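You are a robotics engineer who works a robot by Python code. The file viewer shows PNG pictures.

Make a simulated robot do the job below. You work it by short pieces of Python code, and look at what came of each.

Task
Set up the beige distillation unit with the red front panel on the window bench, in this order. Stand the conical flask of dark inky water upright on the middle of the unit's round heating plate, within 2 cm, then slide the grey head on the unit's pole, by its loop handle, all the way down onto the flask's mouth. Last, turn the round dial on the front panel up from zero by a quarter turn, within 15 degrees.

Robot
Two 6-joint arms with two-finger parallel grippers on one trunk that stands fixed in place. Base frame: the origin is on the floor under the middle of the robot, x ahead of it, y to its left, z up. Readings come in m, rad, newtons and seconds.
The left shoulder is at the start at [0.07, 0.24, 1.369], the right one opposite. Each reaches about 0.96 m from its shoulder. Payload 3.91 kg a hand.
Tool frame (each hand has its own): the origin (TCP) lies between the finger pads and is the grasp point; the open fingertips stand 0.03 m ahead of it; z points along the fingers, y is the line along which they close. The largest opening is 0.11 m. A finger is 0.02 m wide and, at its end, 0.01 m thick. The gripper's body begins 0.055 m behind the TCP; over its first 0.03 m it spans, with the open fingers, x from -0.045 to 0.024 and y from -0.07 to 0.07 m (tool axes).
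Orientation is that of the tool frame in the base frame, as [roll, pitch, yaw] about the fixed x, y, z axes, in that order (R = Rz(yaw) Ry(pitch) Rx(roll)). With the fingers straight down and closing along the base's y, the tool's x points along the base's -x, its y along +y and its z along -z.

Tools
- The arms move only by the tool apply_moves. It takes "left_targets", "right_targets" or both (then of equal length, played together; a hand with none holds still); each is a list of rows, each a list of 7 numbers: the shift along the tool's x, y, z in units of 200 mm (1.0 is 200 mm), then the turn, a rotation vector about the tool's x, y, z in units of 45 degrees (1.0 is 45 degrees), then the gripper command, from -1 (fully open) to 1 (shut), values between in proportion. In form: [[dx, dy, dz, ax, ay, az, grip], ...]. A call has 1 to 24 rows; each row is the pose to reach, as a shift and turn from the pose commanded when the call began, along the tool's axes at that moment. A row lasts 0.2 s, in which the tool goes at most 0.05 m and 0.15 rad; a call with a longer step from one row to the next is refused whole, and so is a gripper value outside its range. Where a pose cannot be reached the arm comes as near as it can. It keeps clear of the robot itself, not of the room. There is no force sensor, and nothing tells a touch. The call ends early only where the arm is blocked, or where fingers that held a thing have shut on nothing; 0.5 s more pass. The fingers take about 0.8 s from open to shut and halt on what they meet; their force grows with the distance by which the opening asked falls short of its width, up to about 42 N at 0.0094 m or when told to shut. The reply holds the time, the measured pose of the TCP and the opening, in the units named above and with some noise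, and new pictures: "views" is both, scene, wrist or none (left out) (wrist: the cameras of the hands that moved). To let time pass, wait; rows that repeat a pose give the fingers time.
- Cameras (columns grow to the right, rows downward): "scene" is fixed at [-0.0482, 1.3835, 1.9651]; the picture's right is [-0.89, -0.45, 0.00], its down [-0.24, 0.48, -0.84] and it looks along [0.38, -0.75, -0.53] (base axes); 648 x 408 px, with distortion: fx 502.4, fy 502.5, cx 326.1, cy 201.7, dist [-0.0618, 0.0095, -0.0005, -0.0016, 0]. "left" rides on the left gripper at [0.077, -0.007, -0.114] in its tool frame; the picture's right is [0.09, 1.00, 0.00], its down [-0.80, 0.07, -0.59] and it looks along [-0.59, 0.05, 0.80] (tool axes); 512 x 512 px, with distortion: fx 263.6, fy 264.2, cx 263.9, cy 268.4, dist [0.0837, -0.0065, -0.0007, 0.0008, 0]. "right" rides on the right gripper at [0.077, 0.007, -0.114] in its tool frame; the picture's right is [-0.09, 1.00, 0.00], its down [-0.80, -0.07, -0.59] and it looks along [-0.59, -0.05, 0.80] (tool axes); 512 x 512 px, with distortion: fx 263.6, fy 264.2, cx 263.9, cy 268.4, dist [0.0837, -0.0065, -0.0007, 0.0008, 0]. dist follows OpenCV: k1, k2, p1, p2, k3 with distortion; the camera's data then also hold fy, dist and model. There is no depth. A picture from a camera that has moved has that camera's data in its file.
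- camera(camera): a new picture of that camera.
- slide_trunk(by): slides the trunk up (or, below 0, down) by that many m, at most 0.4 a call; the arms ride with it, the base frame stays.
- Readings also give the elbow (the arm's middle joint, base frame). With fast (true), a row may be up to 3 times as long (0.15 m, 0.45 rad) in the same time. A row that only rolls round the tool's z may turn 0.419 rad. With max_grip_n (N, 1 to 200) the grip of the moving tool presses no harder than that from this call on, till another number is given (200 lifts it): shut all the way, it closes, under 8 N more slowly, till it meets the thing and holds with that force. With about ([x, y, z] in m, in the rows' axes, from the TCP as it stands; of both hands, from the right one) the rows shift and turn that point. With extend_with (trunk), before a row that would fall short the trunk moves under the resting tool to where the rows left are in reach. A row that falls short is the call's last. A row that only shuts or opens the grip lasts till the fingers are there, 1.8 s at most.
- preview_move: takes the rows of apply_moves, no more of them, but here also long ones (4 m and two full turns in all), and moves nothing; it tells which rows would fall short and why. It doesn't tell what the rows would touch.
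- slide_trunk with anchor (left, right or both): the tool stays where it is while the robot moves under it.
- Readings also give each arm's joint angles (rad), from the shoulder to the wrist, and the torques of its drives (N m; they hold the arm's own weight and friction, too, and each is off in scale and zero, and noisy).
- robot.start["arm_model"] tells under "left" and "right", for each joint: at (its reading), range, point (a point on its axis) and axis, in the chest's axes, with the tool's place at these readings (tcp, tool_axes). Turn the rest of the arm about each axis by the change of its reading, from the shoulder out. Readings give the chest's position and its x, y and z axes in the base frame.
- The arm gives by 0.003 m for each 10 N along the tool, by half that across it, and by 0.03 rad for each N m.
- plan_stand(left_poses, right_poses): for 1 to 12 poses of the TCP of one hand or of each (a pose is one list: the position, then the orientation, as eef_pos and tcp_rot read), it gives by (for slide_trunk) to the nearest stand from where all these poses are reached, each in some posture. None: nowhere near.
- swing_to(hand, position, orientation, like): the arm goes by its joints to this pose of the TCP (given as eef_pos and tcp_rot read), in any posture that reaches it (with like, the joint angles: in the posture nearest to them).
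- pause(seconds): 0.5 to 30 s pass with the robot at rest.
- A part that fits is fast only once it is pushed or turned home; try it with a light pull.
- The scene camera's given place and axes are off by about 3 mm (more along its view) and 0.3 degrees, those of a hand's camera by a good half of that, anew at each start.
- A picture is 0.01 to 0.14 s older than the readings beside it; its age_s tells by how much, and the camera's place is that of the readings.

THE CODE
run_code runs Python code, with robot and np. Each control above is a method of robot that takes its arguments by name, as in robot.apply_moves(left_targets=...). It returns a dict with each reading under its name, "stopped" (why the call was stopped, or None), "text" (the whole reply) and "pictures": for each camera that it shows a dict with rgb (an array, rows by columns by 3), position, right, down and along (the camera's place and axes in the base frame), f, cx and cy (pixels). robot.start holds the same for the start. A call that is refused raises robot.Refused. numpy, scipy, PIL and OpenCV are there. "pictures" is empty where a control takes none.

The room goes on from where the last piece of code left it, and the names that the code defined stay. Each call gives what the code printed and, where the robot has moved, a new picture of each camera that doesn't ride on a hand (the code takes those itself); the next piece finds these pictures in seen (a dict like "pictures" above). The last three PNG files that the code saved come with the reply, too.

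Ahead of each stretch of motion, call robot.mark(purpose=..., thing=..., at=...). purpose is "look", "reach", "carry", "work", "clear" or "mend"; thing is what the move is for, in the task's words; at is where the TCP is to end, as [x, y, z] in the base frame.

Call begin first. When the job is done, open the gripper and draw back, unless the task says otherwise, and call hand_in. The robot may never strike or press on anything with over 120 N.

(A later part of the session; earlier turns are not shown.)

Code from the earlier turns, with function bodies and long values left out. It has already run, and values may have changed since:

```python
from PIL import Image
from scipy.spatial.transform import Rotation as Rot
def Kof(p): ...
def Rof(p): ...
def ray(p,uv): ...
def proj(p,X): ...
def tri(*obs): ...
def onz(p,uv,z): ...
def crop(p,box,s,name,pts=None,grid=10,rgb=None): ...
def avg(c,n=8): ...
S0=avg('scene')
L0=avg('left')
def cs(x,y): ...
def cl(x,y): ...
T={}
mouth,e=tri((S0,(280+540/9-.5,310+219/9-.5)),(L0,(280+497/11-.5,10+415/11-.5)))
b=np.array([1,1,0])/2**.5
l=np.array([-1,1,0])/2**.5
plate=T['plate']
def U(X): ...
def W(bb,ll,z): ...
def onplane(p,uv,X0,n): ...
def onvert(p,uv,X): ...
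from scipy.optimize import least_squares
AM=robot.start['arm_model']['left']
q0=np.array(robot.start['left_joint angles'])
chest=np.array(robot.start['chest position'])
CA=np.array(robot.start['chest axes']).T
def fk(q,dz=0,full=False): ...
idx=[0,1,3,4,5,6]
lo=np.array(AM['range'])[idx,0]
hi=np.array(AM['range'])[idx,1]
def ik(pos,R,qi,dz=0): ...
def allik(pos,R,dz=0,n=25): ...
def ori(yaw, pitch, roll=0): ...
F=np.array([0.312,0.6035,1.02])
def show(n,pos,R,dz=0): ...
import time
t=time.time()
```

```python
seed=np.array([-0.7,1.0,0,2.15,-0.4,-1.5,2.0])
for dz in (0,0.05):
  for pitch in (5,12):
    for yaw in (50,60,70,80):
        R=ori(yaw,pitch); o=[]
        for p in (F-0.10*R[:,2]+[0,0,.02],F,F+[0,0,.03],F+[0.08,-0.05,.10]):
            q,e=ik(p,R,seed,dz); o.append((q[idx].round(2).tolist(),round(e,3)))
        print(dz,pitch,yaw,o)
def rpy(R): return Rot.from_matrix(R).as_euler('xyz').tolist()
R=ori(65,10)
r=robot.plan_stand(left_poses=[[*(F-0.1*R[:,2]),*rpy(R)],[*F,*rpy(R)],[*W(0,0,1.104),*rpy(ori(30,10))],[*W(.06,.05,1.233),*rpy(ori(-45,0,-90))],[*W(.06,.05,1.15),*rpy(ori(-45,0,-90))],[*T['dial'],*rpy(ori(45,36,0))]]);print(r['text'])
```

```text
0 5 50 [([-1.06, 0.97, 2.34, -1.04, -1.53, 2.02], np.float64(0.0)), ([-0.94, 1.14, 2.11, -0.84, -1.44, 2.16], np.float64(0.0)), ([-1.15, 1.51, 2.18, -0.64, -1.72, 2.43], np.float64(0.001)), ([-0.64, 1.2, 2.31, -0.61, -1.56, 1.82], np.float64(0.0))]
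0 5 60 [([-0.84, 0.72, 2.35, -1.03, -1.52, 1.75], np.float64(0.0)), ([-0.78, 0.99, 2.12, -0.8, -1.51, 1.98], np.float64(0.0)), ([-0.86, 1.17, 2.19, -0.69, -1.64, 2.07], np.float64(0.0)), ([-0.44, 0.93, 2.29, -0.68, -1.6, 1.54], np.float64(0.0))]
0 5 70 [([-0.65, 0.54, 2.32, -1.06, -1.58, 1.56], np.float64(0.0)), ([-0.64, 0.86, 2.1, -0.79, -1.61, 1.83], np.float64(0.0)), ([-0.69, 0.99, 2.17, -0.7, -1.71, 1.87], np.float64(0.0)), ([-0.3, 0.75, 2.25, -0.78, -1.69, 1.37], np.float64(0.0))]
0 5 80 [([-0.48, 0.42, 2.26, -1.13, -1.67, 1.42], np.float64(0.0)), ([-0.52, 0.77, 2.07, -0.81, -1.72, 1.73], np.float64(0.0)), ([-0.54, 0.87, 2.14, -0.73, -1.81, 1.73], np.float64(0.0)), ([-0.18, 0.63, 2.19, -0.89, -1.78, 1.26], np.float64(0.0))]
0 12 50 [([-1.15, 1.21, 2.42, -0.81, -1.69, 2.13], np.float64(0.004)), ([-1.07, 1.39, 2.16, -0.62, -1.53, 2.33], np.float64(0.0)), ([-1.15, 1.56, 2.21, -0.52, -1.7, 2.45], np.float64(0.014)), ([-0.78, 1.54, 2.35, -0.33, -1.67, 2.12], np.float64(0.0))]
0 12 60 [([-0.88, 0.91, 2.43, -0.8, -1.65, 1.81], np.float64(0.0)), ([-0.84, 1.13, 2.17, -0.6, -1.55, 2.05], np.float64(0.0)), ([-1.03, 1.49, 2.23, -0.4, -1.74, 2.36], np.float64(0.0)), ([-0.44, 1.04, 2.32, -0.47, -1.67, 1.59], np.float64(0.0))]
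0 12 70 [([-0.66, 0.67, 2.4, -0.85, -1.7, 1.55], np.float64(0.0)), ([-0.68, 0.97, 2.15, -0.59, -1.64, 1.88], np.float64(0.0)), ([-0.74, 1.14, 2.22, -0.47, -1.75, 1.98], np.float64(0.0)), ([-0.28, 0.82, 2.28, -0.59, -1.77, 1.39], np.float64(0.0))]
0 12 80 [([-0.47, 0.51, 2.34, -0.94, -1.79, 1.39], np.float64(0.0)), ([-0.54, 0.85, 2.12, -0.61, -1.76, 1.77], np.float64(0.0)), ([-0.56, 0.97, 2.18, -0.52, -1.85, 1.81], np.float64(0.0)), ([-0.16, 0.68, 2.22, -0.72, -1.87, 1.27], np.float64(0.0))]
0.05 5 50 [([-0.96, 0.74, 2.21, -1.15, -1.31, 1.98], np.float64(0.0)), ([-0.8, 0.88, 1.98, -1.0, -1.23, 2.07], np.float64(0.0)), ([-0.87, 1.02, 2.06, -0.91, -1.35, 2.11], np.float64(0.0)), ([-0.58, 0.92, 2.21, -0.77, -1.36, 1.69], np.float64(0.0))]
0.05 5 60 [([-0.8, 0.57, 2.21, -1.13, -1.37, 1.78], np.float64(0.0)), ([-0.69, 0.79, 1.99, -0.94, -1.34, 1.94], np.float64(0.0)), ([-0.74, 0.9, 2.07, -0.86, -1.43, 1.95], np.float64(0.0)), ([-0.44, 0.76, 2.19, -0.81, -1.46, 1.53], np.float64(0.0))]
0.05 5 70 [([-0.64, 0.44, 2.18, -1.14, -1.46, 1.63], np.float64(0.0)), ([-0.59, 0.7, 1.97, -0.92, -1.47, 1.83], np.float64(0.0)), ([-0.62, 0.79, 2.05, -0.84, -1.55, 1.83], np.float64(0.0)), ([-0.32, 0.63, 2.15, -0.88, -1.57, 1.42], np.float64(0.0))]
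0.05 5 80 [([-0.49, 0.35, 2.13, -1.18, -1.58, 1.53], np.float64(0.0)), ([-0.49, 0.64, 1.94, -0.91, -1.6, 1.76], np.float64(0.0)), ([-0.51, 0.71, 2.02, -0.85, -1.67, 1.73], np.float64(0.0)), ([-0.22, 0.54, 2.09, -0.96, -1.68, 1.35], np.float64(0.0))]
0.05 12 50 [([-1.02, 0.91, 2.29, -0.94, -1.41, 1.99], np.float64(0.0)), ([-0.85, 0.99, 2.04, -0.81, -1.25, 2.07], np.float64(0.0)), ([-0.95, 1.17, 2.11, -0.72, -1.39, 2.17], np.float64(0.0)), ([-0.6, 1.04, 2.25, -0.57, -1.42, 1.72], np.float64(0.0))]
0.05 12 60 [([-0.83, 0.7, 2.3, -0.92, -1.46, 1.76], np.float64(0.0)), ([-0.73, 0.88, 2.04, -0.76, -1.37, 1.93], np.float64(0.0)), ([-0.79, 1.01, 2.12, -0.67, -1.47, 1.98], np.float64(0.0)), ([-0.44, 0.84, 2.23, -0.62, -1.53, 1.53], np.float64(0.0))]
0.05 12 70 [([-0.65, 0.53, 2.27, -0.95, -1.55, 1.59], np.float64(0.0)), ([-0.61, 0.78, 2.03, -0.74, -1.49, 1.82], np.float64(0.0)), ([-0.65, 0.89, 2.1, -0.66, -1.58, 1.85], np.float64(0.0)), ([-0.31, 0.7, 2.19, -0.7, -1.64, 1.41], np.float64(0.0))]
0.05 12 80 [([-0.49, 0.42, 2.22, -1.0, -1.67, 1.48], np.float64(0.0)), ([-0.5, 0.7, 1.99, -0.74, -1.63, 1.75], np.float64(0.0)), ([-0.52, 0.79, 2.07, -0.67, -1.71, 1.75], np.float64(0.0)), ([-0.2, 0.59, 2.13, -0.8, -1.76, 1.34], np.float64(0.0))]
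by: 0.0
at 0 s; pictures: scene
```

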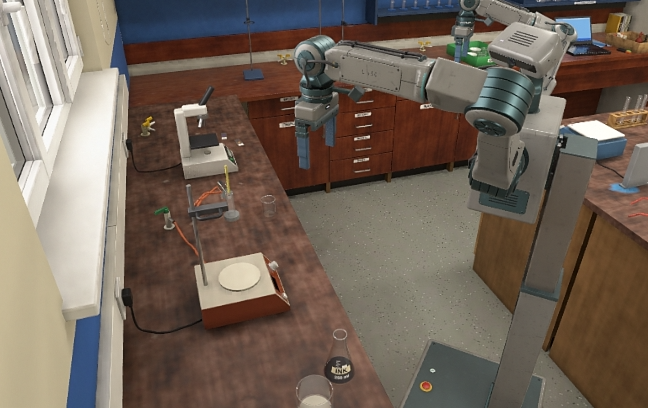

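```python
Rp=ori(65,8); pre=F-0.11*Rp[:,2]+[0,0,.015]
print(pre)
for q in allik(pre,Rp,0,n=40):
    print(q.round(2))
    for s in np.linspace(0,1,11):
        p,R,pts=fk(q0+s*(q-q0),0,True)
        p0=fk(q0)[0]; d=(pre-p0)/np.linalg.norm(pre-p0); off=np.linalg.norm(np.cross(p-p0,d))
        print('   ',round(s,1),p.round(3),'z',R[:,2].round(2),'elb',pts[3].round(2),'wr',pts[5].round(2),'off',round(off,3))
def rel(p0,R0,p,R,g):
    return [*(R0.T@(p-p0)/0.2),*(Rot.from_matrix(R0.T@R).as_rotvec()/(np.pi/4)),g]
p0=np.array(robot.start['left_eef_pos']);R0=Rot.from_euler('xyz',robot.start['left_tcp_rot']).as_matrix()
print(robot.preview_move(left_targets=[rel(p0,R0,pre,Rp,-1)])['text'])
```

```text
[0.266  0.5048 1.0503]
[-0.75  0.62  0.    2.37  2.15  1.56 -1.53]
    0.0 [0.415 0.516 1.496] z [-0. -0. -1.] elb [0.06 0.53 1.66] wr [0.41 0.52 1.69] off 0.0
    0.1 [0.475 0.503 1.405] z [ 0.18 -0.19 -0.97] elb [0.08 0.58 1.6 ] wr [0.44 0.54 1.59] off 0.087
    0.2 [0.519 0.478 1.327] z [ 0.36 -0.37 -0.86] elb [0.1  0.61 1.54] wr [0.45 0.55 1.49] off 0.156
    0.3 [0.547 0.45  1.266] z [ 0.53 -0.5  -0.69] elb [0.1  0.64 1.47] wr [0.45 0.54 1.4 ] off 0.207
    0.4 [0.56  0.428 1.221] z [ 0.7  -0.53 -0.47] elb [0.1  0.65 1.4 ] wr [0.43 0.53 1.31] off 0.239
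    0.5 [0.559 0.42  1.188] z [ 0.85 -0.46 -0.26] elb [0.08 0.65 1.33] wr [0.4  0.51 1.24] off 0.251
    0.6 [0.542 0.427 1.162] z [ 0.96 -0.26 -0.08] elb [0.05 0.64 1.26] wr [0.36 0.48 1.18] off 0.241
    0.7 [0.506 0.448 1.135] z [1.   0.03 0.02] elb [0.01 0.61 1.21] wr [0.32 0.44 1.13] off 0.21
    0.8 [0.448 0.475 1.107] z [0.93 0.36 0.04] elb [-0.04  0.58  1.16] wr [0.27 0.41 1.1 ] off 0.158
    0.9 [0.367 0.498 1.077] z [ 0.74  0.68 -0.03] elb [-0.09  0.53  1.13] wr [0.23 0.37 1.08] off 0.088
    1.0 [0.266 0.505 1.05 ] z [ 0.42  0.9  -0.14] elb [-0.14  0.48  1.11] wr [0.19 0.33 1.08] off 0.0
[-0.75  0.62  0.    2.37 -0.99 -1.56  1.61]
    0.0 [0.415 0.516 1.496] z [-0. -0. -1.] elb [0.06 0.53 1.66] wr [0.41 0.52 1.69] off 0.0
    0.1 [0.426 0.57  1.402] z [-0.08  0.16 -0.98] elb [0.08 0.58 1.6 ] wr [0.44 0.54 1.59] off 0.069
    0.2 [0.431 0.608 1.312] z [-0.11  0.32 -0.94] elb [0.1  0.61 1.54] wr [0.45 0.55 1.49] off 0.121
    0.3 [0.431 0.631 1.228] z [-0.08  0.46 -0.89] elb [0.1  0.64 1.47] wr [0.45 0.54 1.4 ] off 0.157
    0.4 [0.426 0.637 1.154] z [-0.01  0.56 -0.83] elb [0.1  0.65 1.4 ] wr [0.43 0.53 1.31] off 0.175
    0.5 [0.417 0.629 1.093] z [ 0.1   0.64 -0.76] elb [0.08 0.65 1.33] wr [0.4  0.51 1.24] off 0.178
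    0.6 [0.401 0.61  1.048] z [ 0.22  0.7  -0.68] elb [0.05 0.64 1.26] wr [0.36 0.48 1.18] off 0.166
    0.7 [0.378 0.584 1.021] z [ 0.32  0.75 -0.58] elb [0.01 0.61 1.21] wr [0.32 0.44 1.13] off 0.14
    0.8 [0.348 0.557 1.013] z [ 0.4   0.79 -0.46] elb [-0.04  0.58  1.16] wr [0.27 0.41 1.1 ] off 0.104
    0.9 [0.311 0.53  1.023] z [ 0.44  0.84 -0.31] elb [-0.09  0.53  1.13] wr [0.23 0.37 1.08] off 0.057
    1.0 [0.266 0.505 1.05 ] z [ 0.42  0.9  -0.14] elb [-0.14  0.48  1.11] wr [0.19 0.33 1.08] off 0.0
left hand would fall short: row 1 (row 1: joint 5 at its end (1 is at the shoulder); short by 0.362 m and 1.361 rad; another posture of the arm reaches the last pose; with extend_with the robot looks for a place from which the rows are in reach)
at 0 s; pictures: scene
```

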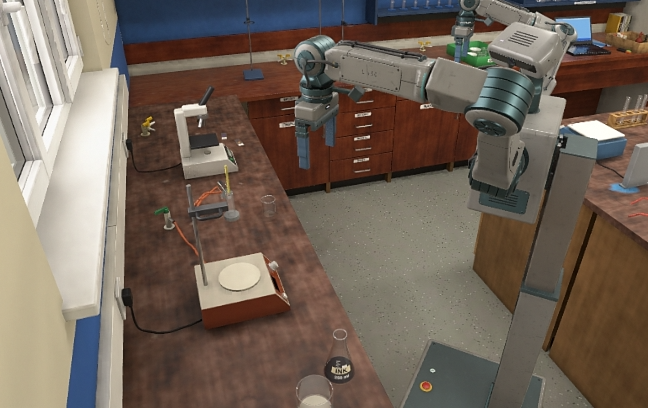

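```python
GP=np.array([[x,y,z] for x in(-.012,.012) for y in(-.07,-.055,.055,.07) for z in(.03,0,-.03)]+[[x,y,z] for x in(-.045,.024) for y in(-.075,0,.075) for z in(-.055,-.1)]+[[.095,y,z] for y in(-.03,.02) for z in(-.095,-.135)]+[[x,y,-.19] for x in(-.05,.05) for y in(-.05,.05)])
def dcyl(P,c,r,top):
    h=np.maximum(np.linalg.norm(P[:,:2]-c[:2],axis=1)-r,0); v=np.maximum(P[:,2]-top,0); return np.hypot(h,v).min()
def clear(p,R):
    P=p+GP@R.T
    return min(dcyl(P,F,.02,1.04),dcyl(P,F,.04,.97)),dcyl(P,W(-.085,.49,0),.06,1.1),dcyl(P,plate,.04,1.36),dcyl(P,plate,.16,.99),P[:,2].min()-.9
res=[]
for x in(.26,.29,.32,.35):
  for y in(.42,.46,.50):
    for z in(1.06,1.09,1.12,1.15):
      for yaw in (65,75):
        p=np.array([x,y,z]);q,e=ik(p,ori(yaw,8),[-.7,.6,0,2.3,-1,-1.5,1.6])
        if e>1e-3 or q[3]>2.47 or q[5]<-1.95: continue
        c=np.min([clear(*fk(q0+s*(q-q0))) for s in np.linspace(0,1,21)],0)
        res.append((round(c[0],3),x,y,z,yaw,round(np.linalg.norm(p-F),3),q[idx].round(2),c.round(2)))
res.sort(key=lambda r:-r[0])
for r in res[:40]: print(*r)
```

```text
0.113 0.35 0.42 1.15 75 0.228 [-0.19 -0.01  2.46 -1.3  -1.46  0.85] [0.11 0.16 0.11 0.04 0.13]
0.1 0.35 0.46 1.15 75 0.197 [-0.21  0.27  2.45 -1.12 -1.65  0.94] [0.1  0.14 0.13 0.07 0.15]
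0.097 0.35 0.42 1.12 75 0.212 [-0.25 -0.01  2.4  -1.31 -1.43  0.96] [0.1  0.14 0.12 0.02 0.11]
0.095 0.35 0.42 1.12 65 0.212 [-0.34  0.07  2.46 -1.17 -1.33  0.96] [0.1  0.15 0.13 0.03 0.1 ]
0.093 0.35 0.5 1.15 75 0.17 [-0.25  0.55  2.43 -0.93 -1.81  1.11] [0.09 0.12 0.16 0.1  0.16]
0.089 0.32 0.42 1.12 75 0.209 [-0.34 -0.01  2.46 -1.32 -1.42  0.98] [0.09 0.14 0.14 0.03 0.1 ]
0.083 0.35 0.42 1.09 75 0.2 [-0.29 -0.    2.34 -1.33 -1.4   1.06] [0.08 0.13 0.12 0.01 0.09]
0.081 0.35 0.42 1.09 65 0.2 [-0.38  0.07  2.39 -1.2  -1.29  1.06] [0.08 0.14 0.13 0.01 0.08]
0.077 0.32 0.42 1.09 75 0.197 [-0.38 -0.01  2.39 -1.33 -1.39  1.09] [0.08 0.13 0.14 0.02 0.08]
0.074 0.32 0.42 1.09 65 0.197 [-0.48  0.07  2.44 -1.22 -1.28  1.11] [0.07 0.13 0.15 0.03 0.07]
0.073 0.35 0.46 1.12 75 0.179 [-0.26  0.25  2.39 -1.15 -1.6   1.03] [0.07 0.13 0.14 0.05 0.12]
0.072 0.35 0.46 1.12 65 0.179 [-0.36  0.35  2.45 -1.02 -1.51  1.09] [0.07 0.13 0.15 0.05 0.12]
0.068 0.35 0.42 1.06 65 0.192 [-0.41  0.06  2.32 -1.24 -1.25  1.16] [0.07 0.13 0.13 0.01 0.06]
0.068 0.35 0.42 1.06 75 0.192 [-0.32 -0.    2.27 -1.34 -1.38  1.16] [0.07 0.12 0.13 0.01 0.06]
0.066 0.29 0.42 1.09 75 0.198 [-0.47 -0.01  2.44 -1.34 -1.38  1.13] [0.07 0.12 0.16 0.04 0.06]
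0.061 0.35 0.5 1.12 75 0.149 [-0.29  0.5   2.37 -0.97 -1.74  1.17] [0.06 0.11 0.15 0.08 0.13]
0.06 0.32 0.46 1.12 75 0.175 [-0.35  0.27  2.45 -1.14 -1.62  1.07] [0.06 0.12 0.16 0.05 0.11]
0.057 0.32 0.42 1.06 65 0.188 [-0.5   0.06  2.37 -1.25 -1.25  1.21] [0.06 0.12 0.15 0.03 0.05]
0.057 0.35 0.5 1.12 65 0.149 [-0.41  0.63  2.42 -0.85 -1.66  1.29] [0.06 0.11 0.16 0.08 0.13]
0.055 0.32 0.5 1.12 75 0.144 [-0.39  0.55  2.43 -0.96 -1.78  1.24] [0.05 0.1  0.17 0.09 0.13]
0.054 0.35 0.46 1.09 65 0.164 [-0.4   0.31  2.38 -1.06 -1.45  1.17] [0.05 0.12 0.15 0.04 0.1 ]
0.053 0.32 0.42 1.06 75 0.188 [-0.41 -0.    2.32 -1.35 -1.37  1.19] [0.05 0.12 0.14 0.02 0.06]
0.053 0.35 0.46 1.09 75 0.164 [-0.3   0.22  2.33 -1.17 -1.55  1.12] [0.05 0.12 0.14 0.04 0.1 ]
0.047 0.35 0.46 1.06 65 0.154 [-0.43  0.28  2.31 -1.1  -1.38  1.24] [0.05 0.11 0.15 0.03 0.07]
0.044 0.35 0.46 1.06 75 0.154 [-0.33  0.2   2.26 -1.19 -1.5   1.21] [0.04 0.11 0.14 0.03 0.07]
0.042 0.29 0.42 1.06 65 0.189 [-0.6   0.07  2.41 -1.27 -1.24  1.26] [0.04 0.12 0.16 0.05 0.04]
0.04 0.29 0.42 1.06 75 0.189 [-0.5  -0.    2.37 -1.36 -1.36  1.23] [0.04 0.11 0.16 0.04 0.04]
0.04 0.32 0.46 1.09 65 0.16 [-0.5   0.34  2.43 -1.07 -1.46  1.22] [0.04 0.11 0.16 0.05 0.08]
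0.039 0.32 0.46 1.09 75 0.16 [-0.39  0.24  2.38 -1.17 -1.56  1.16] [0.04 0.11 0.16 0.04 0.09]
0.033 0.32 0.46 1.06 65 0.149 [-0.52  0.3   2.36 -1.11 -1.4   1.3 ] [0.03 0.1  0.16 0.05 0.07]
0.031 0.35 0.5 1.09 75 0.131 [-0.33  0.45  2.31 -1.01 -1.67  1.24] [0.03 0.1  0.15 0.07 0.11]
0.03 0.32 0.46 1.06 75 0.149 [-0.42  0.22  2.32 -1.2  -1.51  1.25] [0.03 0.1  0.15 0.04 0.07]
0.029 0.35 0.5 1.09 65 0.131 [-0.44  0.56  2.36 -0.91 -1.57  1.32] [0.03 0.1  0.16 0.06 0.1 ]
0.028 0.26 0.42 1.06 65 0.195 [-0.7   0.07  2.45 -1.3  -1.23  1.33] [0.03 0.11 0.16 0.07 0.03]
0.027 0.29 0.46 1.09 75 0.161 [-0.48  0.27  2.44 -1.17 -1.58  1.21] [0.03 0.1  0.17 0.06 0.08]
0.026 0.26 0.42 1.06 75 0.195 [-0.59 -0.01  2.41 -1.37 -1.35  1.28] [0.03 0.11 0.17 0.06 0.03]
0.025 0.32 0.5 1.09 75 0.125 [-0.42  0.49  2.36 -1.   -1.7   1.3 ] [0.02 0.09 0.17 0.08 0.1 ]
0.02 0.29 0.46 1.06 65 0.151 [-0.62  0.33  2.4  -1.13 -1.41  1.36] [0.02 0.1  0.16 0.07 0.05]
0.019 0.32 0.5 1.09 65 0.125 [-0.55  0.62  2.41 -0.91 -1.61  1.4 ] [0.02 0.09 0.16 0.08 0.1 ]
0.018 0.29 0.46 1.06 75 0.151 [-0.51  0.24  2.36 -1.2  -1.52  1.3 ] [0.02 0.09 0.16 0.06 0.06]
at 0 s; pictures: none, as the robot has not moved
```

```python
p1=np.array([.35,.49,1.145]);R1=ori(75,8)
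q1,e=ik(p1,R1,[-.3,.5,0,2.4,-1,-1.8,1.1]);print(q1,e)
robot.mark(purpose='reach',thing='conical flask of dark inky water',at=F.tolist())
r=robot.swing_to(hand='left',position=p1.tolist(),orientation=rpy(R1),like=q1.tolist())
print(r['text'])
L1=avg('left',4);Image.fromarray(L1['rgb']).resize((1024,1024),Image.LANCZOS).save('a.png')
```

```text
[-0.2454  0.4724  0.      2.4235 -0.9864 -1.7627  1.073 ] 1.361239982175169e-10
Traceback (most recent call last):
  File "code10", line 5, in <module>
    r=robot.swing_to(hand='left',position=p1.tolist(),orientation=rpy(R1),like=q1.tolist())
Refused: it found no way there; nothing moved
at 0 s; pictures: scene
```

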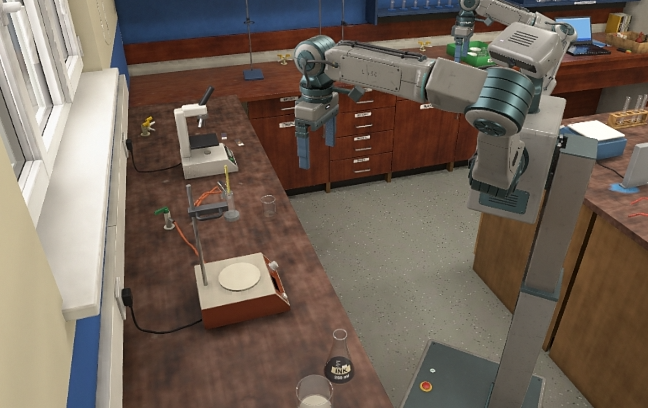

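```python
def swinfo(qa,qb,pr=False):
    pa=fk(qa)[0];pb=fk(qb)[0];d=pb-pa;offs=[];zs=[];cs_=[]
    for s in np.linspace(0,1,21):
        p,R,pts=fk(qa+s*(qb-qa),0,True);t=np.clip((p-pa)@d/(d@d),0,1);offs.append(np.linalg.norm(p-pa-t*d));zs.append(p[2]);cs_.append(clear(p,R))
        if pr: print(round(s,2),p.round(3),R[:,2].round(2),pts[3].round(2),pts[5].round(2),round(offs[-1],3))
    return max(offs),min(pa[2],pb[2])-min(zs),np.min(cs_,0)
print(swinfo(q0,q1,True))
print(robot.plan_stand(left_poses=[[*p1,*rpy(R1)]])['text'])
print(robot.preview_move(left_targets=[rel(p0,R0,p1,R1,-1)])['text'])
rows=[rel(p0,R0,*fk(q0+s*(q1-q0)),-1) for s in np.linspace(0,1,25)[1:]]
print(robot.preview_move(left_targets=rows)['text'])
```

```text
0.0 [0.415 0.516 1.496] [-0. -0. -1.] [0.06 0.53 1.66] [0.41 0.52 1.69] 0.0
0.05 [0.417 0.545 1.454] [-0.03  0.07 -1.  ] [0.06 0.56 1.63] [0.42 0.53 1.64] 0.033
0.1 [0.419 0.569 1.414] [-0.05  0.15 -0.99] [0.07 0.58 1.6 ] [0.43 0.54 1.6 ] 0.062
0.15 [0.423 0.59  1.375] [-0.06  0.23 -0.97] [0.08 0.6  1.57] [0.43 0.55 1.56] 0.087
0.2 [0.426 0.606 1.337] [-0.05  0.3  -0.95] [0.08 0.62 1.53] [0.44 0.55 1.52] 0.108
0.25 [0.431 0.617 1.301] [-0.03  0.37 -0.93] [0.09 0.63 1.49] [0.44 0.55 1.48] 0.126
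0.3 [0.436 0.625 1.268] [-0.    0.43 -0.9 ] [0.09 0.64 1.46] [0.44 0.54 1.44] 0.139
0.35 [0.441 0.628 1.237] [ 0.04  0.49 -0.87] [0.09 0.65 1.42] [0.43 0.53 1.4 ] 0.149
0.4 [0.446 0.627 1.208] [ 0.09  0.54 -0.84] [0.09 0.65 1.38] [0.43 0.52 1.37] 0.155
0.45 [0.451 0.622 1.184] [ 0.15  0.59 -0.8 ] [0.09 0.65 1.34] [0.42 0.51 1.34] 0.158
0.5 [0.455 0.615 1.163] [ 0.21  0.62 -0.75] [0.09 0.64 1.3 ] [0.42 0.5  1.31] 0.158
0.55 [0.457 0.605 1.145] [ 0.27  0.66 -0.7 ] [0.08 0.64 1.26] [0.41 0.48 1.28] 0.155
0.6 [0.457 0.593 1.132] [ 0.32  0.69 -0.65] [0.08 0.62 1.23] [0.4  0.46 1.26] 0.149
0.65 [0.456 0.58  1.123] [ 0.36  0.72 -0.59] [0.07 0.61 1.19] [0.39 0.44 1.23] 0.14
0.7 [0.451 0.566 1.117] [ 0.4   0.75 -0.52] [0.06 0.59 1.16] [0.38 0.42 1.22] 0.129
0.75 [0.443 0.552 1.116] [ 0.42  0.78 -0.46] [0.05 0.57 1.13] [0.36 0.4  1.2 ] 0.116
0.8 [0.432 0.538 1.117] [ 0.42  0.82 -0.39] [0.04 0.55 1.1 ] [0.35 0.38 1.19] 0.099
0.85 [0.417 0.525 1.121] [ 0.41  0.85 -0.32] [0.03 0.52 1.07] [0.34 0.36 1.18] 0.079
0.9 [0.398 0.513 1.128] [ 0.38  0.89 -0.26] [0.02 0.49 1.05] [0.33 0.34 1.18] 0.056
0.95 [0.376 0.501 1.136] [ 0.33  0.92 -0.19] [0.01 0.46 1.03] [0.31 0.33 1.17] 0.03
1.0 [0.35  0.49  1.145] [ 0.26  0.96 -0.14] [0.   0.43 1.01] [0.3  0.31 1.17] 0.0
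(np.float64(0.15785460442755136), np.float64(0.029379067230084654), array([0.088 , 0.1259, 0.1518, 0.0856, 0.156 ]))
by: 0.0
left hand would fall short: row 1 (row 1: joint 5 at its end (1 is at the shoulder); short by 0.232 m and 1.204 rad; another posture of the arm reaches the last pose; with extend_with the robot looks for a place from which the rows are in reach)
every row is in reach
at 0 s; pictures: scene
```

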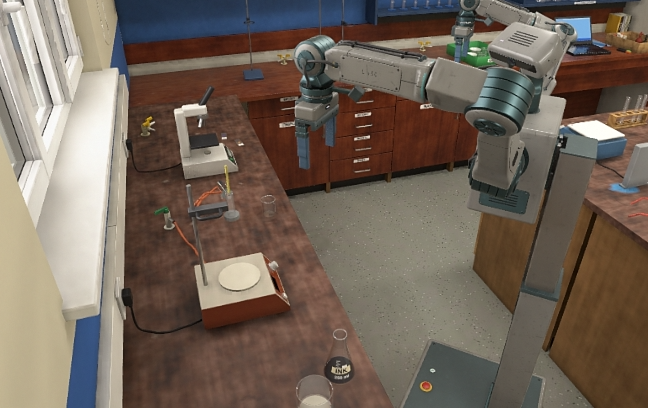

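```python
Rp=ori(72,8); pre=F-0.115*Rp[:,2]+[0,0,.01]
qpre,e=ik(pre,Rp,[-.7,.6,0,2.3,-1,-1.5,1.6]);print(pre,qpre,e)
def bez(C,s):
    C=[np.array(c,float) for c in C]
    while len(C)>1: C=[a+(b_-a)*s for a,b_ in zip(C[:-1],C[1:])]
    return C[0]
qc=np.array([-0.25,0.25,0,2.45,-1.1,-1.65,1.1])
C=[q0,q0+.5*(qc-q0),qc,qpre]
Q=[bez(C,s) for s in np.linspace(0,1,25)]
PR=[fk(q) for q in Q]
for i in range(1,25):
    print(i,PR[i][0].round(3),Q[i][idx].round(2),round(np.linalg.norm(PR[i][0]-PR[i-1][0]),3),round(Rot.from_matrix(PR[i][1]@PR[i-1][1].T).magnitude(),3),np.round(clear(*PR[i]),2))
rows=[rel(p0,R0,*x,-1) for x in PR[1:]]
print(robot.preview_move(left_targets=rows)['text'])
```

```text
[0.2768 0.4952 1.046 ] [-0.6175  0.4599  0.      2.3403 -1.06   -1.5848  1.4791] 7.810822365141757e-12
1 [0.419 0.552 1.44 ] [ 0.1   2.22  1.73  2.14 -1.61  0.14] 0.067 0.097 [0.38 0.34 0.23 0.43 0.5 ]
2 [0.424 0.581 1.384] [ 0.07  2.09  1.78  1.93 -1.62  0.21] 0.062 0.09 [0.32 0.29 0.2  0.37 0.44]
3 [0.431 0.601 1.332] [ 0.05  1.96  1.83  1.71 -1.62  0.27] 0.057 0.086 [0.27 0.24 0.18 0.31 0.38]
4 [0.437 0.614 1.282] [ 0.03  1.83  1.87  1.5  -1.62  0.33] 0.052 0.086 [0.22 0.2  0.17 0.26 0.33]
5 [0.444 0.618 1.237] [ 0.    1.7   1.92  1.29 -1.62  0.4 ] 0.046 0.09 [0.18 0.17 0.17 0.21 0.28]
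6 [0.451 0.617 1.196] [-0.02  1.58  1.96  1.09 -1.62  0.46] 0.041 0.096 [0.16 0.14 0.16 0.17 0.24]
7 [0.457 0.61  1.162] [-0.05  1.46  2.01  0.89 -1.63  0.52] 0.036 0.103 [0.15 0.13 0.16 0.13 0.2 ]
8 [0.461 0.599 1.134] [-0.07  1.35  2.05  0.69 -1.63  0.59] 0.031 0.11 [0.15 0.13 0.15 0.1  0.17]
9 [0.462 0.585 1.111] [-0.1   1.23  2.09  0.51 -1.63  0.65] 0.026 0.116 [0.12 0.13 0.15 0.08 0.15]
10 [0.461 0.57  1.094] [-0.12  1.13  2.13  0.32 -1.63  0.71] 0.022 0.12 [0.11 0.13 0.15 0.07 0.13]
11 [0.457 0.556 1.082] [-0.15  1.03  2.16  0.15 -1.63  0.77] 0.019 0.123 [0.1  0.14 0.15 0.06 0.12]
12 [0.449 0.542 1.074] [-0.18  0.93  2.2  -0.01 -1.63  0.83] 0.017 0.123 [0.09 0.14 0.15 0.05 0.12]
13 [0.439 0.53  1.07 ] [-0.21  0.84  2.23 -0.17 -1.63  0.89] 0.017 0.121 [0.08 0.15 0.15 0.06 0.12]
14 [0.426 0.519 1.068] [-0.24  0.76  2.26 -0.32 -1.63  0.95] 0.017 0.118 [0.06 0.15 0.16 0.06 0.12]
15 [0.411 0.51  1.067] [-0.27  0.69  2.28 -0.45 -1.63  1.  ] 0.017 0.112 [0.05 0.15 0.17 0.07 0.12]
16 [0.395 0.503 1.067] [-0.3   0.62  2.3  -0.58 -1.62  1.06] 0.018 0.104 [0.04 0.15 0.19 0.09 0.11]
17 [0.378 0.498 1.068] [-0.34  0.57  2.32 -0.69 -1.62  1.12] 0.018 0.094 [0.04 0.16 0.2  0.1  0.1 ]
18 [0.36  0.493 1.068] [-0.37  0.52  2.34 -0.79 -1.62  1.17] 0.018 0.083 [0.04 0.16 0.22 0.12 0.1 ]
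19 [0.343 0.49  1.068] [-0.41  0.48  2.35 -0.87 -1.62  1.23] 0.017 0.071 [0.05 0.17 0.24 0.13 0.1 ]
20 [0.327 0.488 1.067] [-0.45  0.45  2.36 -0.94 -1.61  1.28] 0.016 0.057 [0.06 0.17 0.25 0.15 0.09]
21 [0.313 0.488 1.064] [-0.49  0.44  2.36 -1.   -1.61  1.33] 0.015 0.043 [0.06 0.17 0.27 0.16 0.09]
22 [0.299 0.489 1.06 ] [-0.53  0.43  2.36 -1.03 -1.6   1.38] 0.014 0.028 [0.07 0.18 0.28 0.17 0.08]
23 [0.287 0.491 1.054] [-0.57  0.44  2.35 -1.06 -1.59  1.43] 0.014 0.015 [0.08 0.18 0.29 0.18 0.07]
24 [0.277 0.495 1.046] [-0.62  0.46  2.34 -1.06 -1.58  1.48] 0.014 0.014 [0.08 0.18 0.31 0.19 0.07]
every row is in reach
at 0 s; pictures: scene
```

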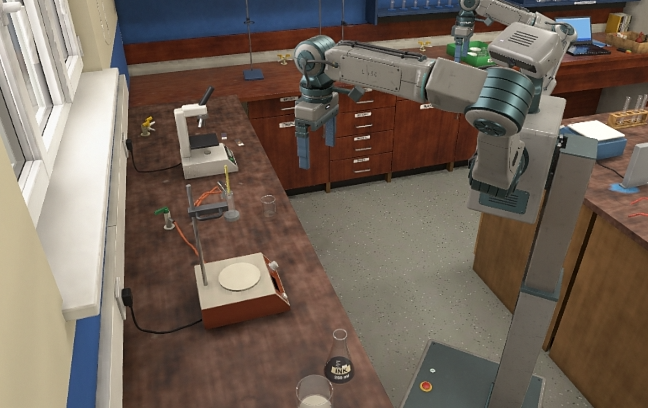

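```python
def resample(fn,vmax=.04,wmax=.12,n=None,ease=True,nmin=2):
    S=np.linspace(0,1,301);X=[fn(s) for s in S]
    d=[max(np.linalg.norm(b_[0]-a[0])/vmax,Rot.from_matrix(b_[1]@a[1].T).magnitude()/wmax)+1e-9 for a,b_ in zip(X[:-1],X[1:])]
    c=np.r_[0,np.cumsum(d)]
    if n is None: n=max(nmin,int(np.ceil(c[-1]+(1.5 if ease else 0))))
    w=np.ones(n)
    if ease and n>=4: w[0]=w[-1]=.45; w[1]=w[-2]=.8
    u=np.cumsum(w)/w.sum()*c[-1]
    return [fn(s) for s in np.interp(u,c,S)]
def steps(poses,start):
    X=[start]+list(poses)
    return max(np.linalg.norm(b_[0]-a[0]) for a,b_ in zip(X[:-1],X[1:])),max(Rot.from_matrix(b_[1]@a[1].T).magnitude() for a,b_ in zip(X[:-1],X[1:]))
qc=np.array([-0.15,0.05,0,2.62,-1.3,-1.6,1.0])
C=[q0,q0+.5*(qc-q0),qc,qpre]
print(np.max([bez(C,s) for s in np.linspace(0,1,50)],0))
path=resample(lambda s:fk(bez(C,s)),vmax=.046,wmax=.135,n=24)
print(steps(path,(p0,R0)))
for x in path: print(x[0].round(3),np.round(clear(*x),2))
print(robot.preview_move(left_targets=[rel(p0,R0,*x,-1) for x in path])['text'])
```

```text
[ 0.12    2.349   0.      2.4245  2.358  -1.5848  1.4791]
(np.float64(0.04176308264553946), 0.1225771261341134)
[0.416 0.526 1.48 ] [0.42 0.38 0.25 0.47 0.55]
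[0.418 0.543 1.452] [0.39 0.35 0.24 0.44 0.52]
[0.421 0.563 1.415] [0.36 0.32 0.21 0.4  0.48]
[0.425 0.579 1.376] [0.32 0.28 0.2  0.36 0.43]
[0.43  0.592 1.337] [0.27 0.25 0.18 0.32 0.39]
[0.437 0.6   1.297] [0.23 0.22 0.18 0.27 0.35]
[0.446 0.602 1.256] [0.2  0.19 0.17 0.23 0.3 ]
[0.456 0.598 1.216] [0.17 0.17 0.17 0.19 0.26]
[0.466 0.587 1.179] [0.17 0.16 0.16 0.14 0.22]
[0.474 0.572 1.152] [0.17 0.16 0.15 0.11 0.19]
[0.479 0.555 1.133] [0.15 0.17 0.14 0.09 0.17]
[0.48  0.539 1.121] [0.13 0.18 0.13 0.08 0.16]
[0.479 0.524 1.114] [0.13 0.18 0.13 0.07 0.16]
[0.473 0.51  1.11 ] [0.14 0.19 0.13 0.07 0.16]
[0.465 0.499 1.109] [0.13 0.19 0.13 0.07 0.16]
[0.454 0.489 1.109] [0.12 0.19 0.14 0.08 0.16]
[0.439 0.482 1.11 ] [0.1  0.19 0.15 0.09 0.16]
[0.421 0.476 1.111] [0.09 0.19 0.16 0.1  0.15]
[0.4   0.472 1.111] [0.08 0.19 0.18 0.12 0.15]
[0.375 0.47  1.109] [0.08 0.18 0.21 0.13 0.14]
[0.343 0.47  1.103] [0.08 0.19 0.24 0.15 0.13]
[0.307 0.476 1.083] [0.08 0.19 0.27 0.18 0.1 ]
[0.286 0.487 1.06 ] [0.08 0.18 0.3  0.18 0.08]
[0.277 0.495 1.046] [0.08 0.18 0.31 0.19 0.07]
every row is in reach
at 0 s; pictures: scene
```

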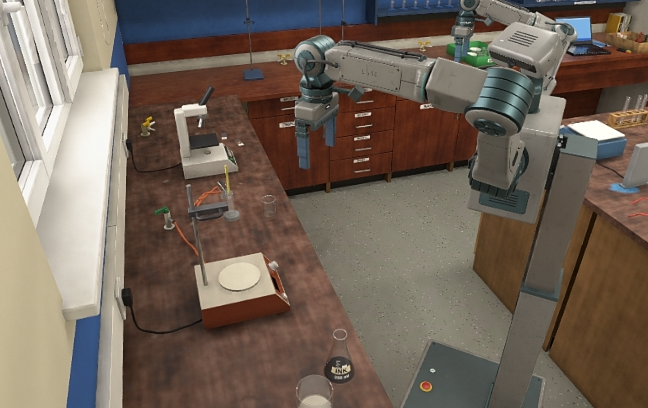

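```python
cmd=[p0,R0]
def meas(r): return np.array(r['left_eef_pos']),Rot.from_euler('xyz',r['left_tcp_rot']).as_matrix()
def gw(w): return 1-2*w/0.11
def go(path,g,**kw):
    global cmd,last
    gs=g if hasattr(g,'__len__') else [g]*len(path)
    r=robot.apply_moves(left_targets=[[float(v) for v in rel(*cmd,*x,gg)] for x,gg in zip(path,gs)],**kw)
    last=r; p,R=meas(r)
    cmd=[p,R] if r['stopped'] else list(path[-1])
    print(r['text']); print('stopped',r['stopped'],'err',p-path[-1][0],Rot.from_matrix(R@path[-1][1].T).as_rotvec())
    return r
def prev(path,g=-1): print(robot.preview_move(left_targets=[rel(*cmd,*x,g) for x in path])['text'],len(path),steps(path,cmd))
robot.mark(purpose='reach',thing='conical flask of dark inky water',at=F.tolist())
r=go(path,-1)
L1=avg('left',4);Image.fromarray(L1['rgb']).resize((1024,1024),Image.LANCZOS).save('a.png')
```

```text
time_s: 5.7
left_eef_pos: [0.2783, 0.4952, 1.0481]
left_tcp_rot: [-3.125, 1.432, -1.868]
left_gripper_width: 0.1099
left_joint angles: [-0.613, 0.463, 0.0, 2.346, -1.056, -1.592, 1.475]
left_joint torques: [-3.31, 9.04, 1.9, 9.37, -0.74, -0.06, 0.61]
left_elbow: [-0.1252, 0.4235, 1.0589]
right_eef_pos: [0.3529, -0.5312, 1.438]
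right_tcp_rot: [3.14, -0.002, -3.141]
right_gripper_width: 0.1099
right_joint angles: [0.445, 1.948, 0.0, 1.904, 2.068, -1.874, 0.325]
right_joint torques: [6.44, 18.47, -1.97, -3.62, 0.08, -0.14, 0.0]
right_elbow: [0.0219, -0.6214, 1.5138]
left joints allow a turn about the tool's z of: [4.363, -1.396]
trunk travel left (down, up): [-0.864, 0.076]
chest position: [0.0004, -0.001, 1.3669]
chest axes: [[1.0, 0.0, -0.0009], [0.0, 1.0, 0.0009], [0.0009, -0.0009, 1.0]]
stopped None err [0.0015 0.     0.0021] [ 0.0001 -0.0024  0.0005]
at 6 s; pictures: scene, a.png
```

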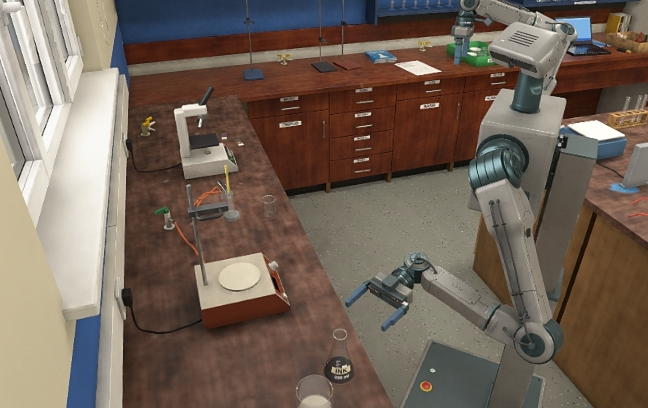

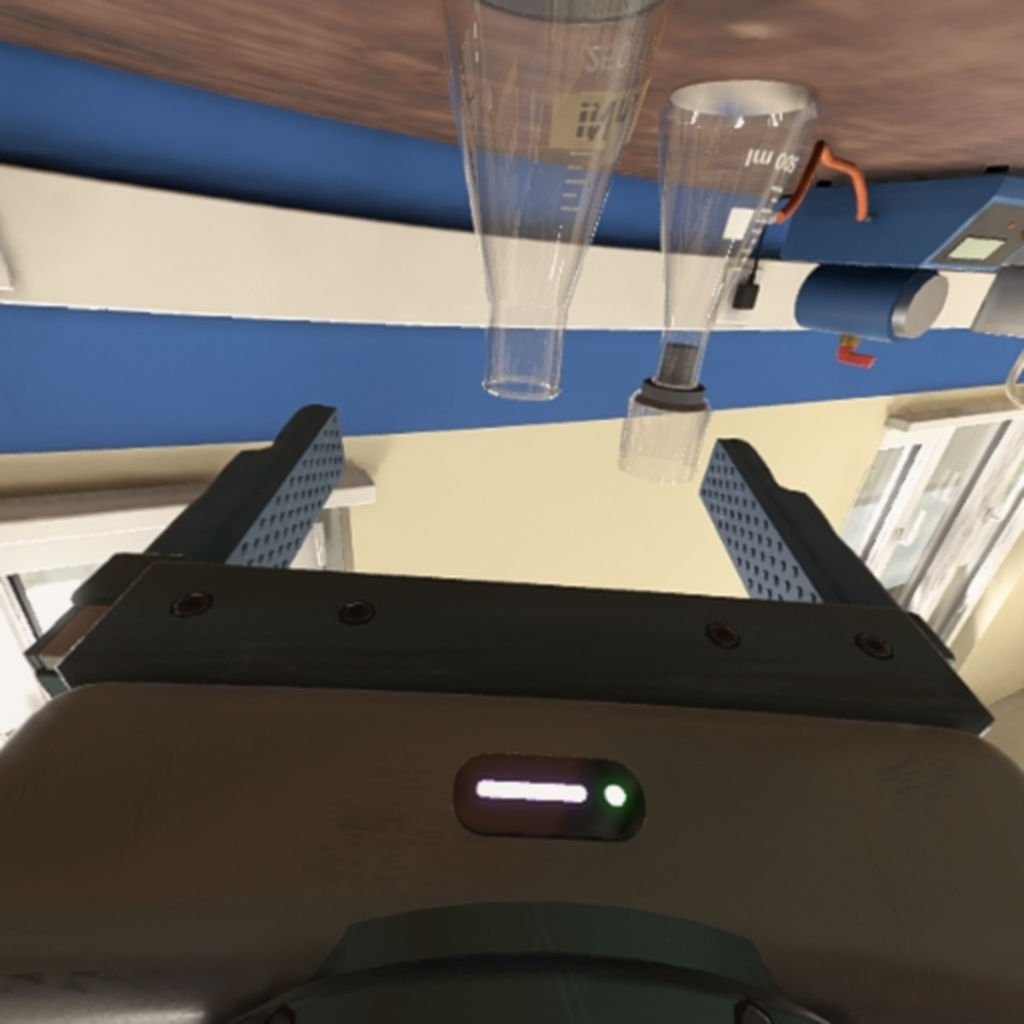

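```python
def circ(c,r,n=24,u=np.array([1,0,0]),v=np.array([0,1,0])): return np.array([c+r*(np.cos(a)*u+np.sin(a)*v) for a in np.linspace(0,2*np.pi,n,endpoint=False)])
crop(L1,(220,110,310,210),10,'a.png',pts=proj(L1,np.r_[circ(mouth,.017),circ(mouth-[0,0,.03],.0155)]))
m3,e=tri((S0,(280+540/9-.5,310+219/9-.5)),(L0,(280+497/11-.5,10+415/11-.5)),(L1,(260.3,194.2)));print(m3,e)
for uv in [(244.5,153),(283.5,156),(243,186),(279,189)]:
    X=onplane(L1,uv,m3,np.array([np.cos(np.radians(72)),np.sin(np.radians(72)),0]));print(X,np.linalg.norm((X-m3)[:2]))
print('filter flask top',tri((S0,(280+311/9-.5,310+722/9-.5)),(L1,(329,233))))
```

```text
[0.3134 0.6031 1.0399] [0.0018, 0.001, 0.002]
[0.3301 0.5977 1.0087] 0.017545954837676597
[0.2996 0.6076 1.0081] 0.014508163499201083
[0.3301 0.5977 1.0345] 0.017536177967481015
[0.3002 0.6074 1.0343] 0.013957397231721168
filter flask top (array([0.253 , 0.8432, 1.1454]), [0.0011, 0.0011])
at 6 s; pictures: a.png
```

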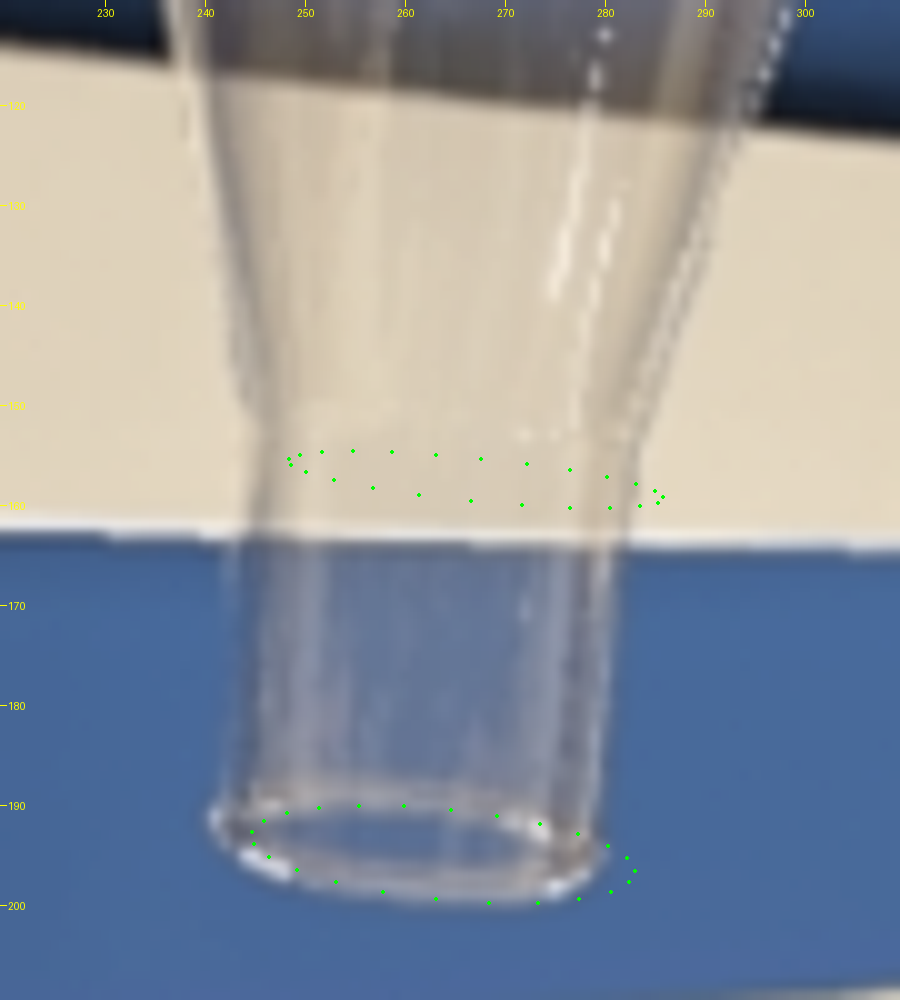

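```python
def line(a,b_):
    rv=Rot.from_matrix(b_[1]@a[1].T).as_rotvec()
    return lambda s:(a[0]+s*(b_[0]-a[0]),Rot.from_rotvec(s*rv).as_matrix()@a[1])
cmd[0]=cmd[0]+np.array([.001,0,.0015])
G=np.array([.3143,.6028,1.022]); Rp=ori(72,8)
path=resample(line(cmd,(G,Rp)),vmax=.025)
prev(path)
robot.mark(purpose='reach',thing='conical flask of dark inky water',at=G.tolist())
gs=list(np.linspace(-1,gw(.065),len(path)+1)[1:])
r=go(path+[path[-1]],gs+[1],max_grip_n=22)
L2=avg('left',3);Image.fromarray(L2['rgb']).resize((1024,1024),Image.LANCZOS).save('a.png')
S=avg('scene',3);crop(S,(280,280,420,408),7,'b.png')
```

```text
every row is in reach 7 (np.float64(0.021173342174658084), 4.171314655723571e-12)
time_s: 9.4
left_eef_pos: [0.3143, 0.6025, 1.0215]
left_tcp_rot: [-3.135, 1.425, -1.882]
left_gripper_width: 0.0336
left_joint angles: [-0.625, 0.887, 0.0, 2.126, -0.7, -1.653, 1.817]
left_joint torques: [-1.25, 14.61, 1.9, 7.9, -0.78, -0.32, 0.66]
left_elbow: [-0.0654, 0.558, 1.1486]
right_eef_pos: [0.3516, -0.5294, 1.4395]
right_tcp_rot: [-3.141, -0.002, -3.141]
right_gripper_width: 0.1099
right_joint angles: [0.445, 1.948, 0.0, 1.904, 2.068, -1.876, 0.325]
right_joint torques: [7.05, 17.98, -2.08, -3.89, 0.15, -0.07, 0.01]
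right_elbow: [0.0234, -0.6182, 1.5113]
left joints allow a turn about the tool's z of: [4.712, -1.047]
trunk travel left (down, up): [-0.864, 0.076]
chest position: [0.0014, 0.0006, 1.3676]
chest axes: [[1.0, 0.0, -0.001], [0.0, 1.0, 0.0001], [0.001, -0.0001, 1.0]]
stopped None err [ 0.     -0.0003 -0.0005] [-0.0062  0.001  -0.0036]
at 9 s; pictures: scene, a.png, b.png
```

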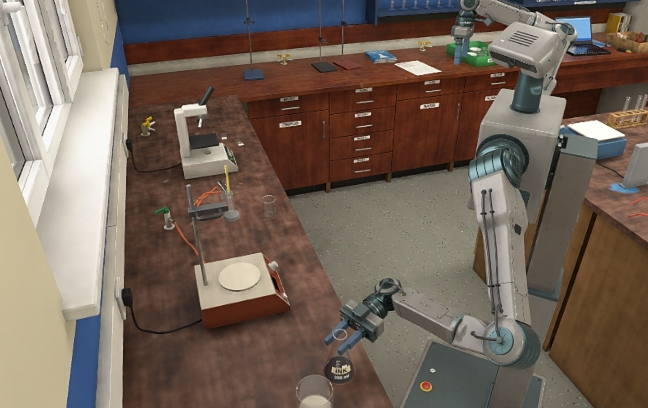

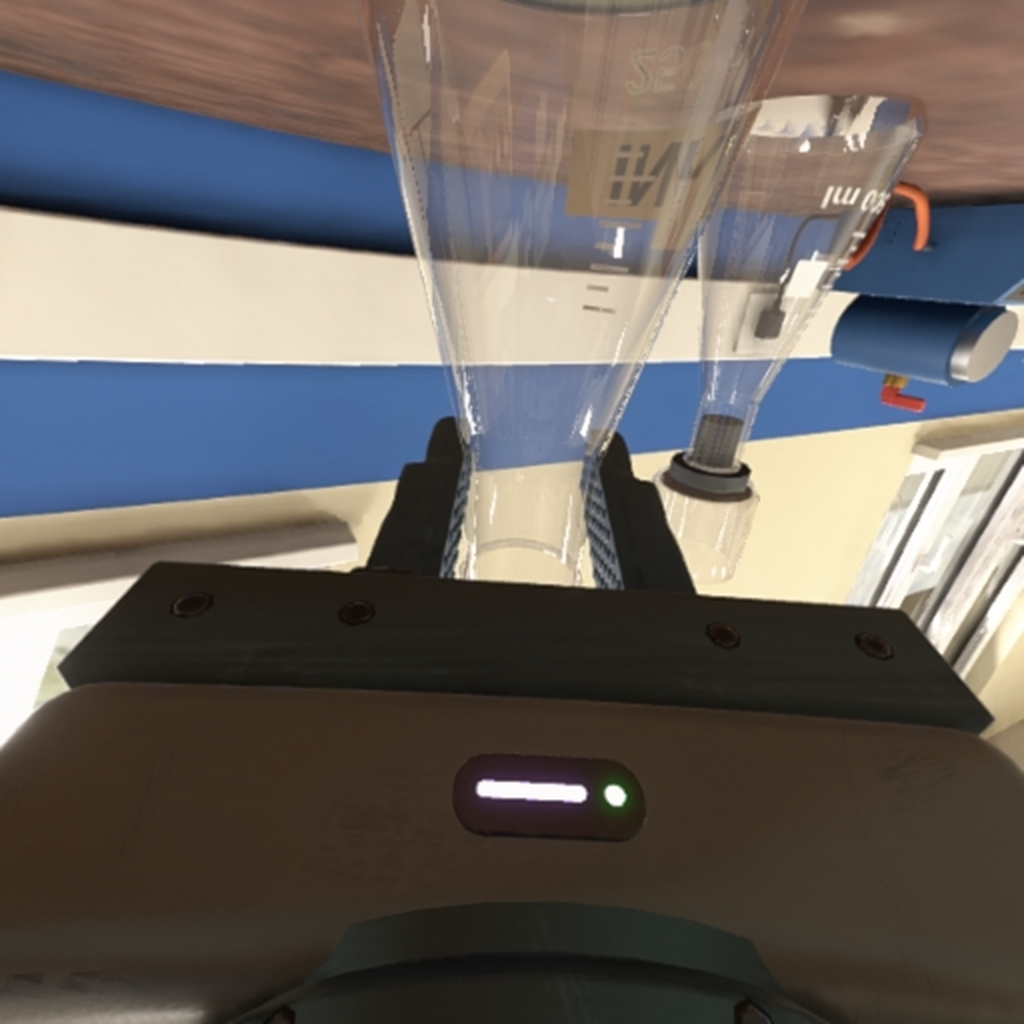

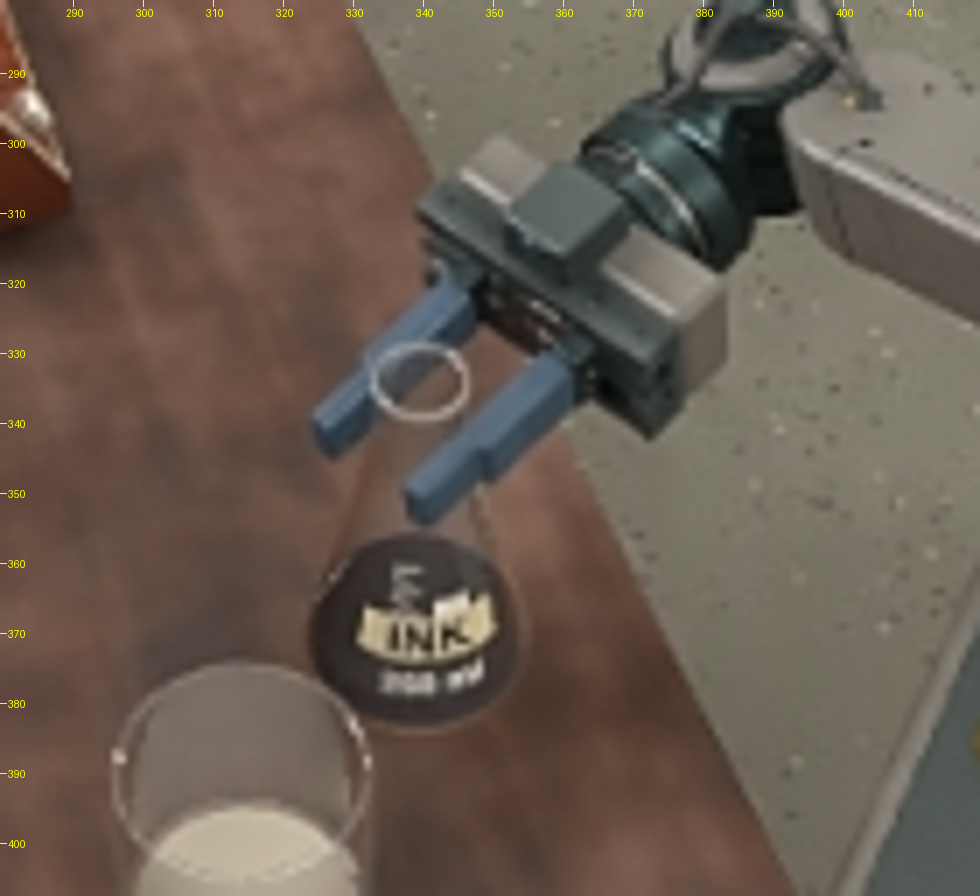

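```python
hov=np.array([.6985,.4853,1.122])
Cc=[G,G+[0.0,-0.005,.10],np.array([.42,.53,1.15]),np.array([.58,.485,1.135]),hov]
def sm(s): return s*s*(3-2*s)
def carry(s):
    p=bez(Cc,s); f=np.clip((p[0]-G[0])/(hov[0]-G[0]),0,1)
    return p,ori(72+(5-72)*f,8)
path=resample(carry,vmax=.026,wmax=.1)
q=np.array(last['left_joint angles'])
for x in path:
    q,e=ik(*x,q);print(x[0].round(3),U(x[0]).round(3),q[idx].round(2),round(e,4))
prev(path,1)
```

```text
[0.315 0.602 1.033] [-0.189  0.353  1.033] [-0.63  0.92  2.15 -0.68 -1.68  1.82] 0.0
[0.319 0.599 1.052] [-0.188  0.348  1.052] [-0.65  0.99  2.19 -0.63 -1.73  1.84] 0.0
[0.329 0.592 1.074] [-0.186  0.336  1.074] [-0.64  1.06  2.24 -0.58 -1.76  1.84] 0.0
[0.344 0.583 1.091] [-0.181  0.319  1.091] [-0.62  1.09  2.27 -0.56 -1.75  1.8 ] 0.0
[0.362 0.573 1.105] [-0.175  0.299  1.105] [-0.57  1.08  2.29 -0.56 -1.72  1.74] 0.0
[0.383 0.563 1.114] [-0.168  0.278  1.114] [-0.51  1.05  2.3  -0.56 -1.65  1.66] 0.0
[0.405 0.553 1.122] [-0.159  0.255  1.122] [-0.45  1.01  2.3  -0.56 -1.58  1.58] 0.0
[0.427 0.544 1.127] [-0.15   0.233  1.127] [-0.39  0.97  2.28 -0.56 -1.49  1.5 ] 0.0
[0.45  0.535 1.13 ] [-0.14  0.21  1.13] [-0.33  0.92  2.26 -0.55 -1.4   1.43] 0.0
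[0.474 0.527 1.133] [-0.129  0.188  1.133] [-0.28  0.88  2.24 -0.53 -1.31  1.36] 0.0
[0.497 0.519 1.134] [-0.118  0.166  1.134] [-0.22  0.84  2.2  -0.5  -1.21  1.29] 0.0
[0.521 0.512 1.134] [-0.106  0.144  1.134] [-0.17  0.81  2.17 -0.46 -1.12  1.23] 0.0
[0.545 0.506 1.134] [-0.093  0.123  1.134] [-0.12  0.78  2.12 -0.41 -1.02  1.16] 0.0
[0.569 0.501 1.133] [-0.08   0.102  1.133] [-0.07  0.75  2.07 -0.36 -0.93  1.08] 0.0
[0.594 0.496 1.132] [-0.066  0.081  1.132] [-0.02  0.73  2.01 -0.29 -0.83  1.  ] 0.0
[0.618 0.492 1.13 ] [-0.052  0.061  1.13 ] [ 0.04  0.7   1.95 -0.2  -0.74  0.89] 0.0
[0.643 0.488 1.128] [-0.037  0.041  1.128] [ 0.09  0.68  1.88 -0.09 -0.65  0.77] 0.0
[0.668 0.486 1.125] [-0.021  0.022  1.125] [ 0.15  0.66  1.8   0.06 -0.57  0.6 ] 0.0
[0.687 0.485 1.123] [-0.007  0.008  1.123] [ 0.2   0.64  1.73  0.21 -0.51  0.44] 0.0
[0.698 0.485 1.122] [ 0.    -0.     1.122] [ 0.23  0.63  1.68  0.31 -0.48  0.33] 0.0
every row is in reach 20 (np.float64(0.024885033885467988), 0.07509705336887246)
at 9 s; pictures: scene
```

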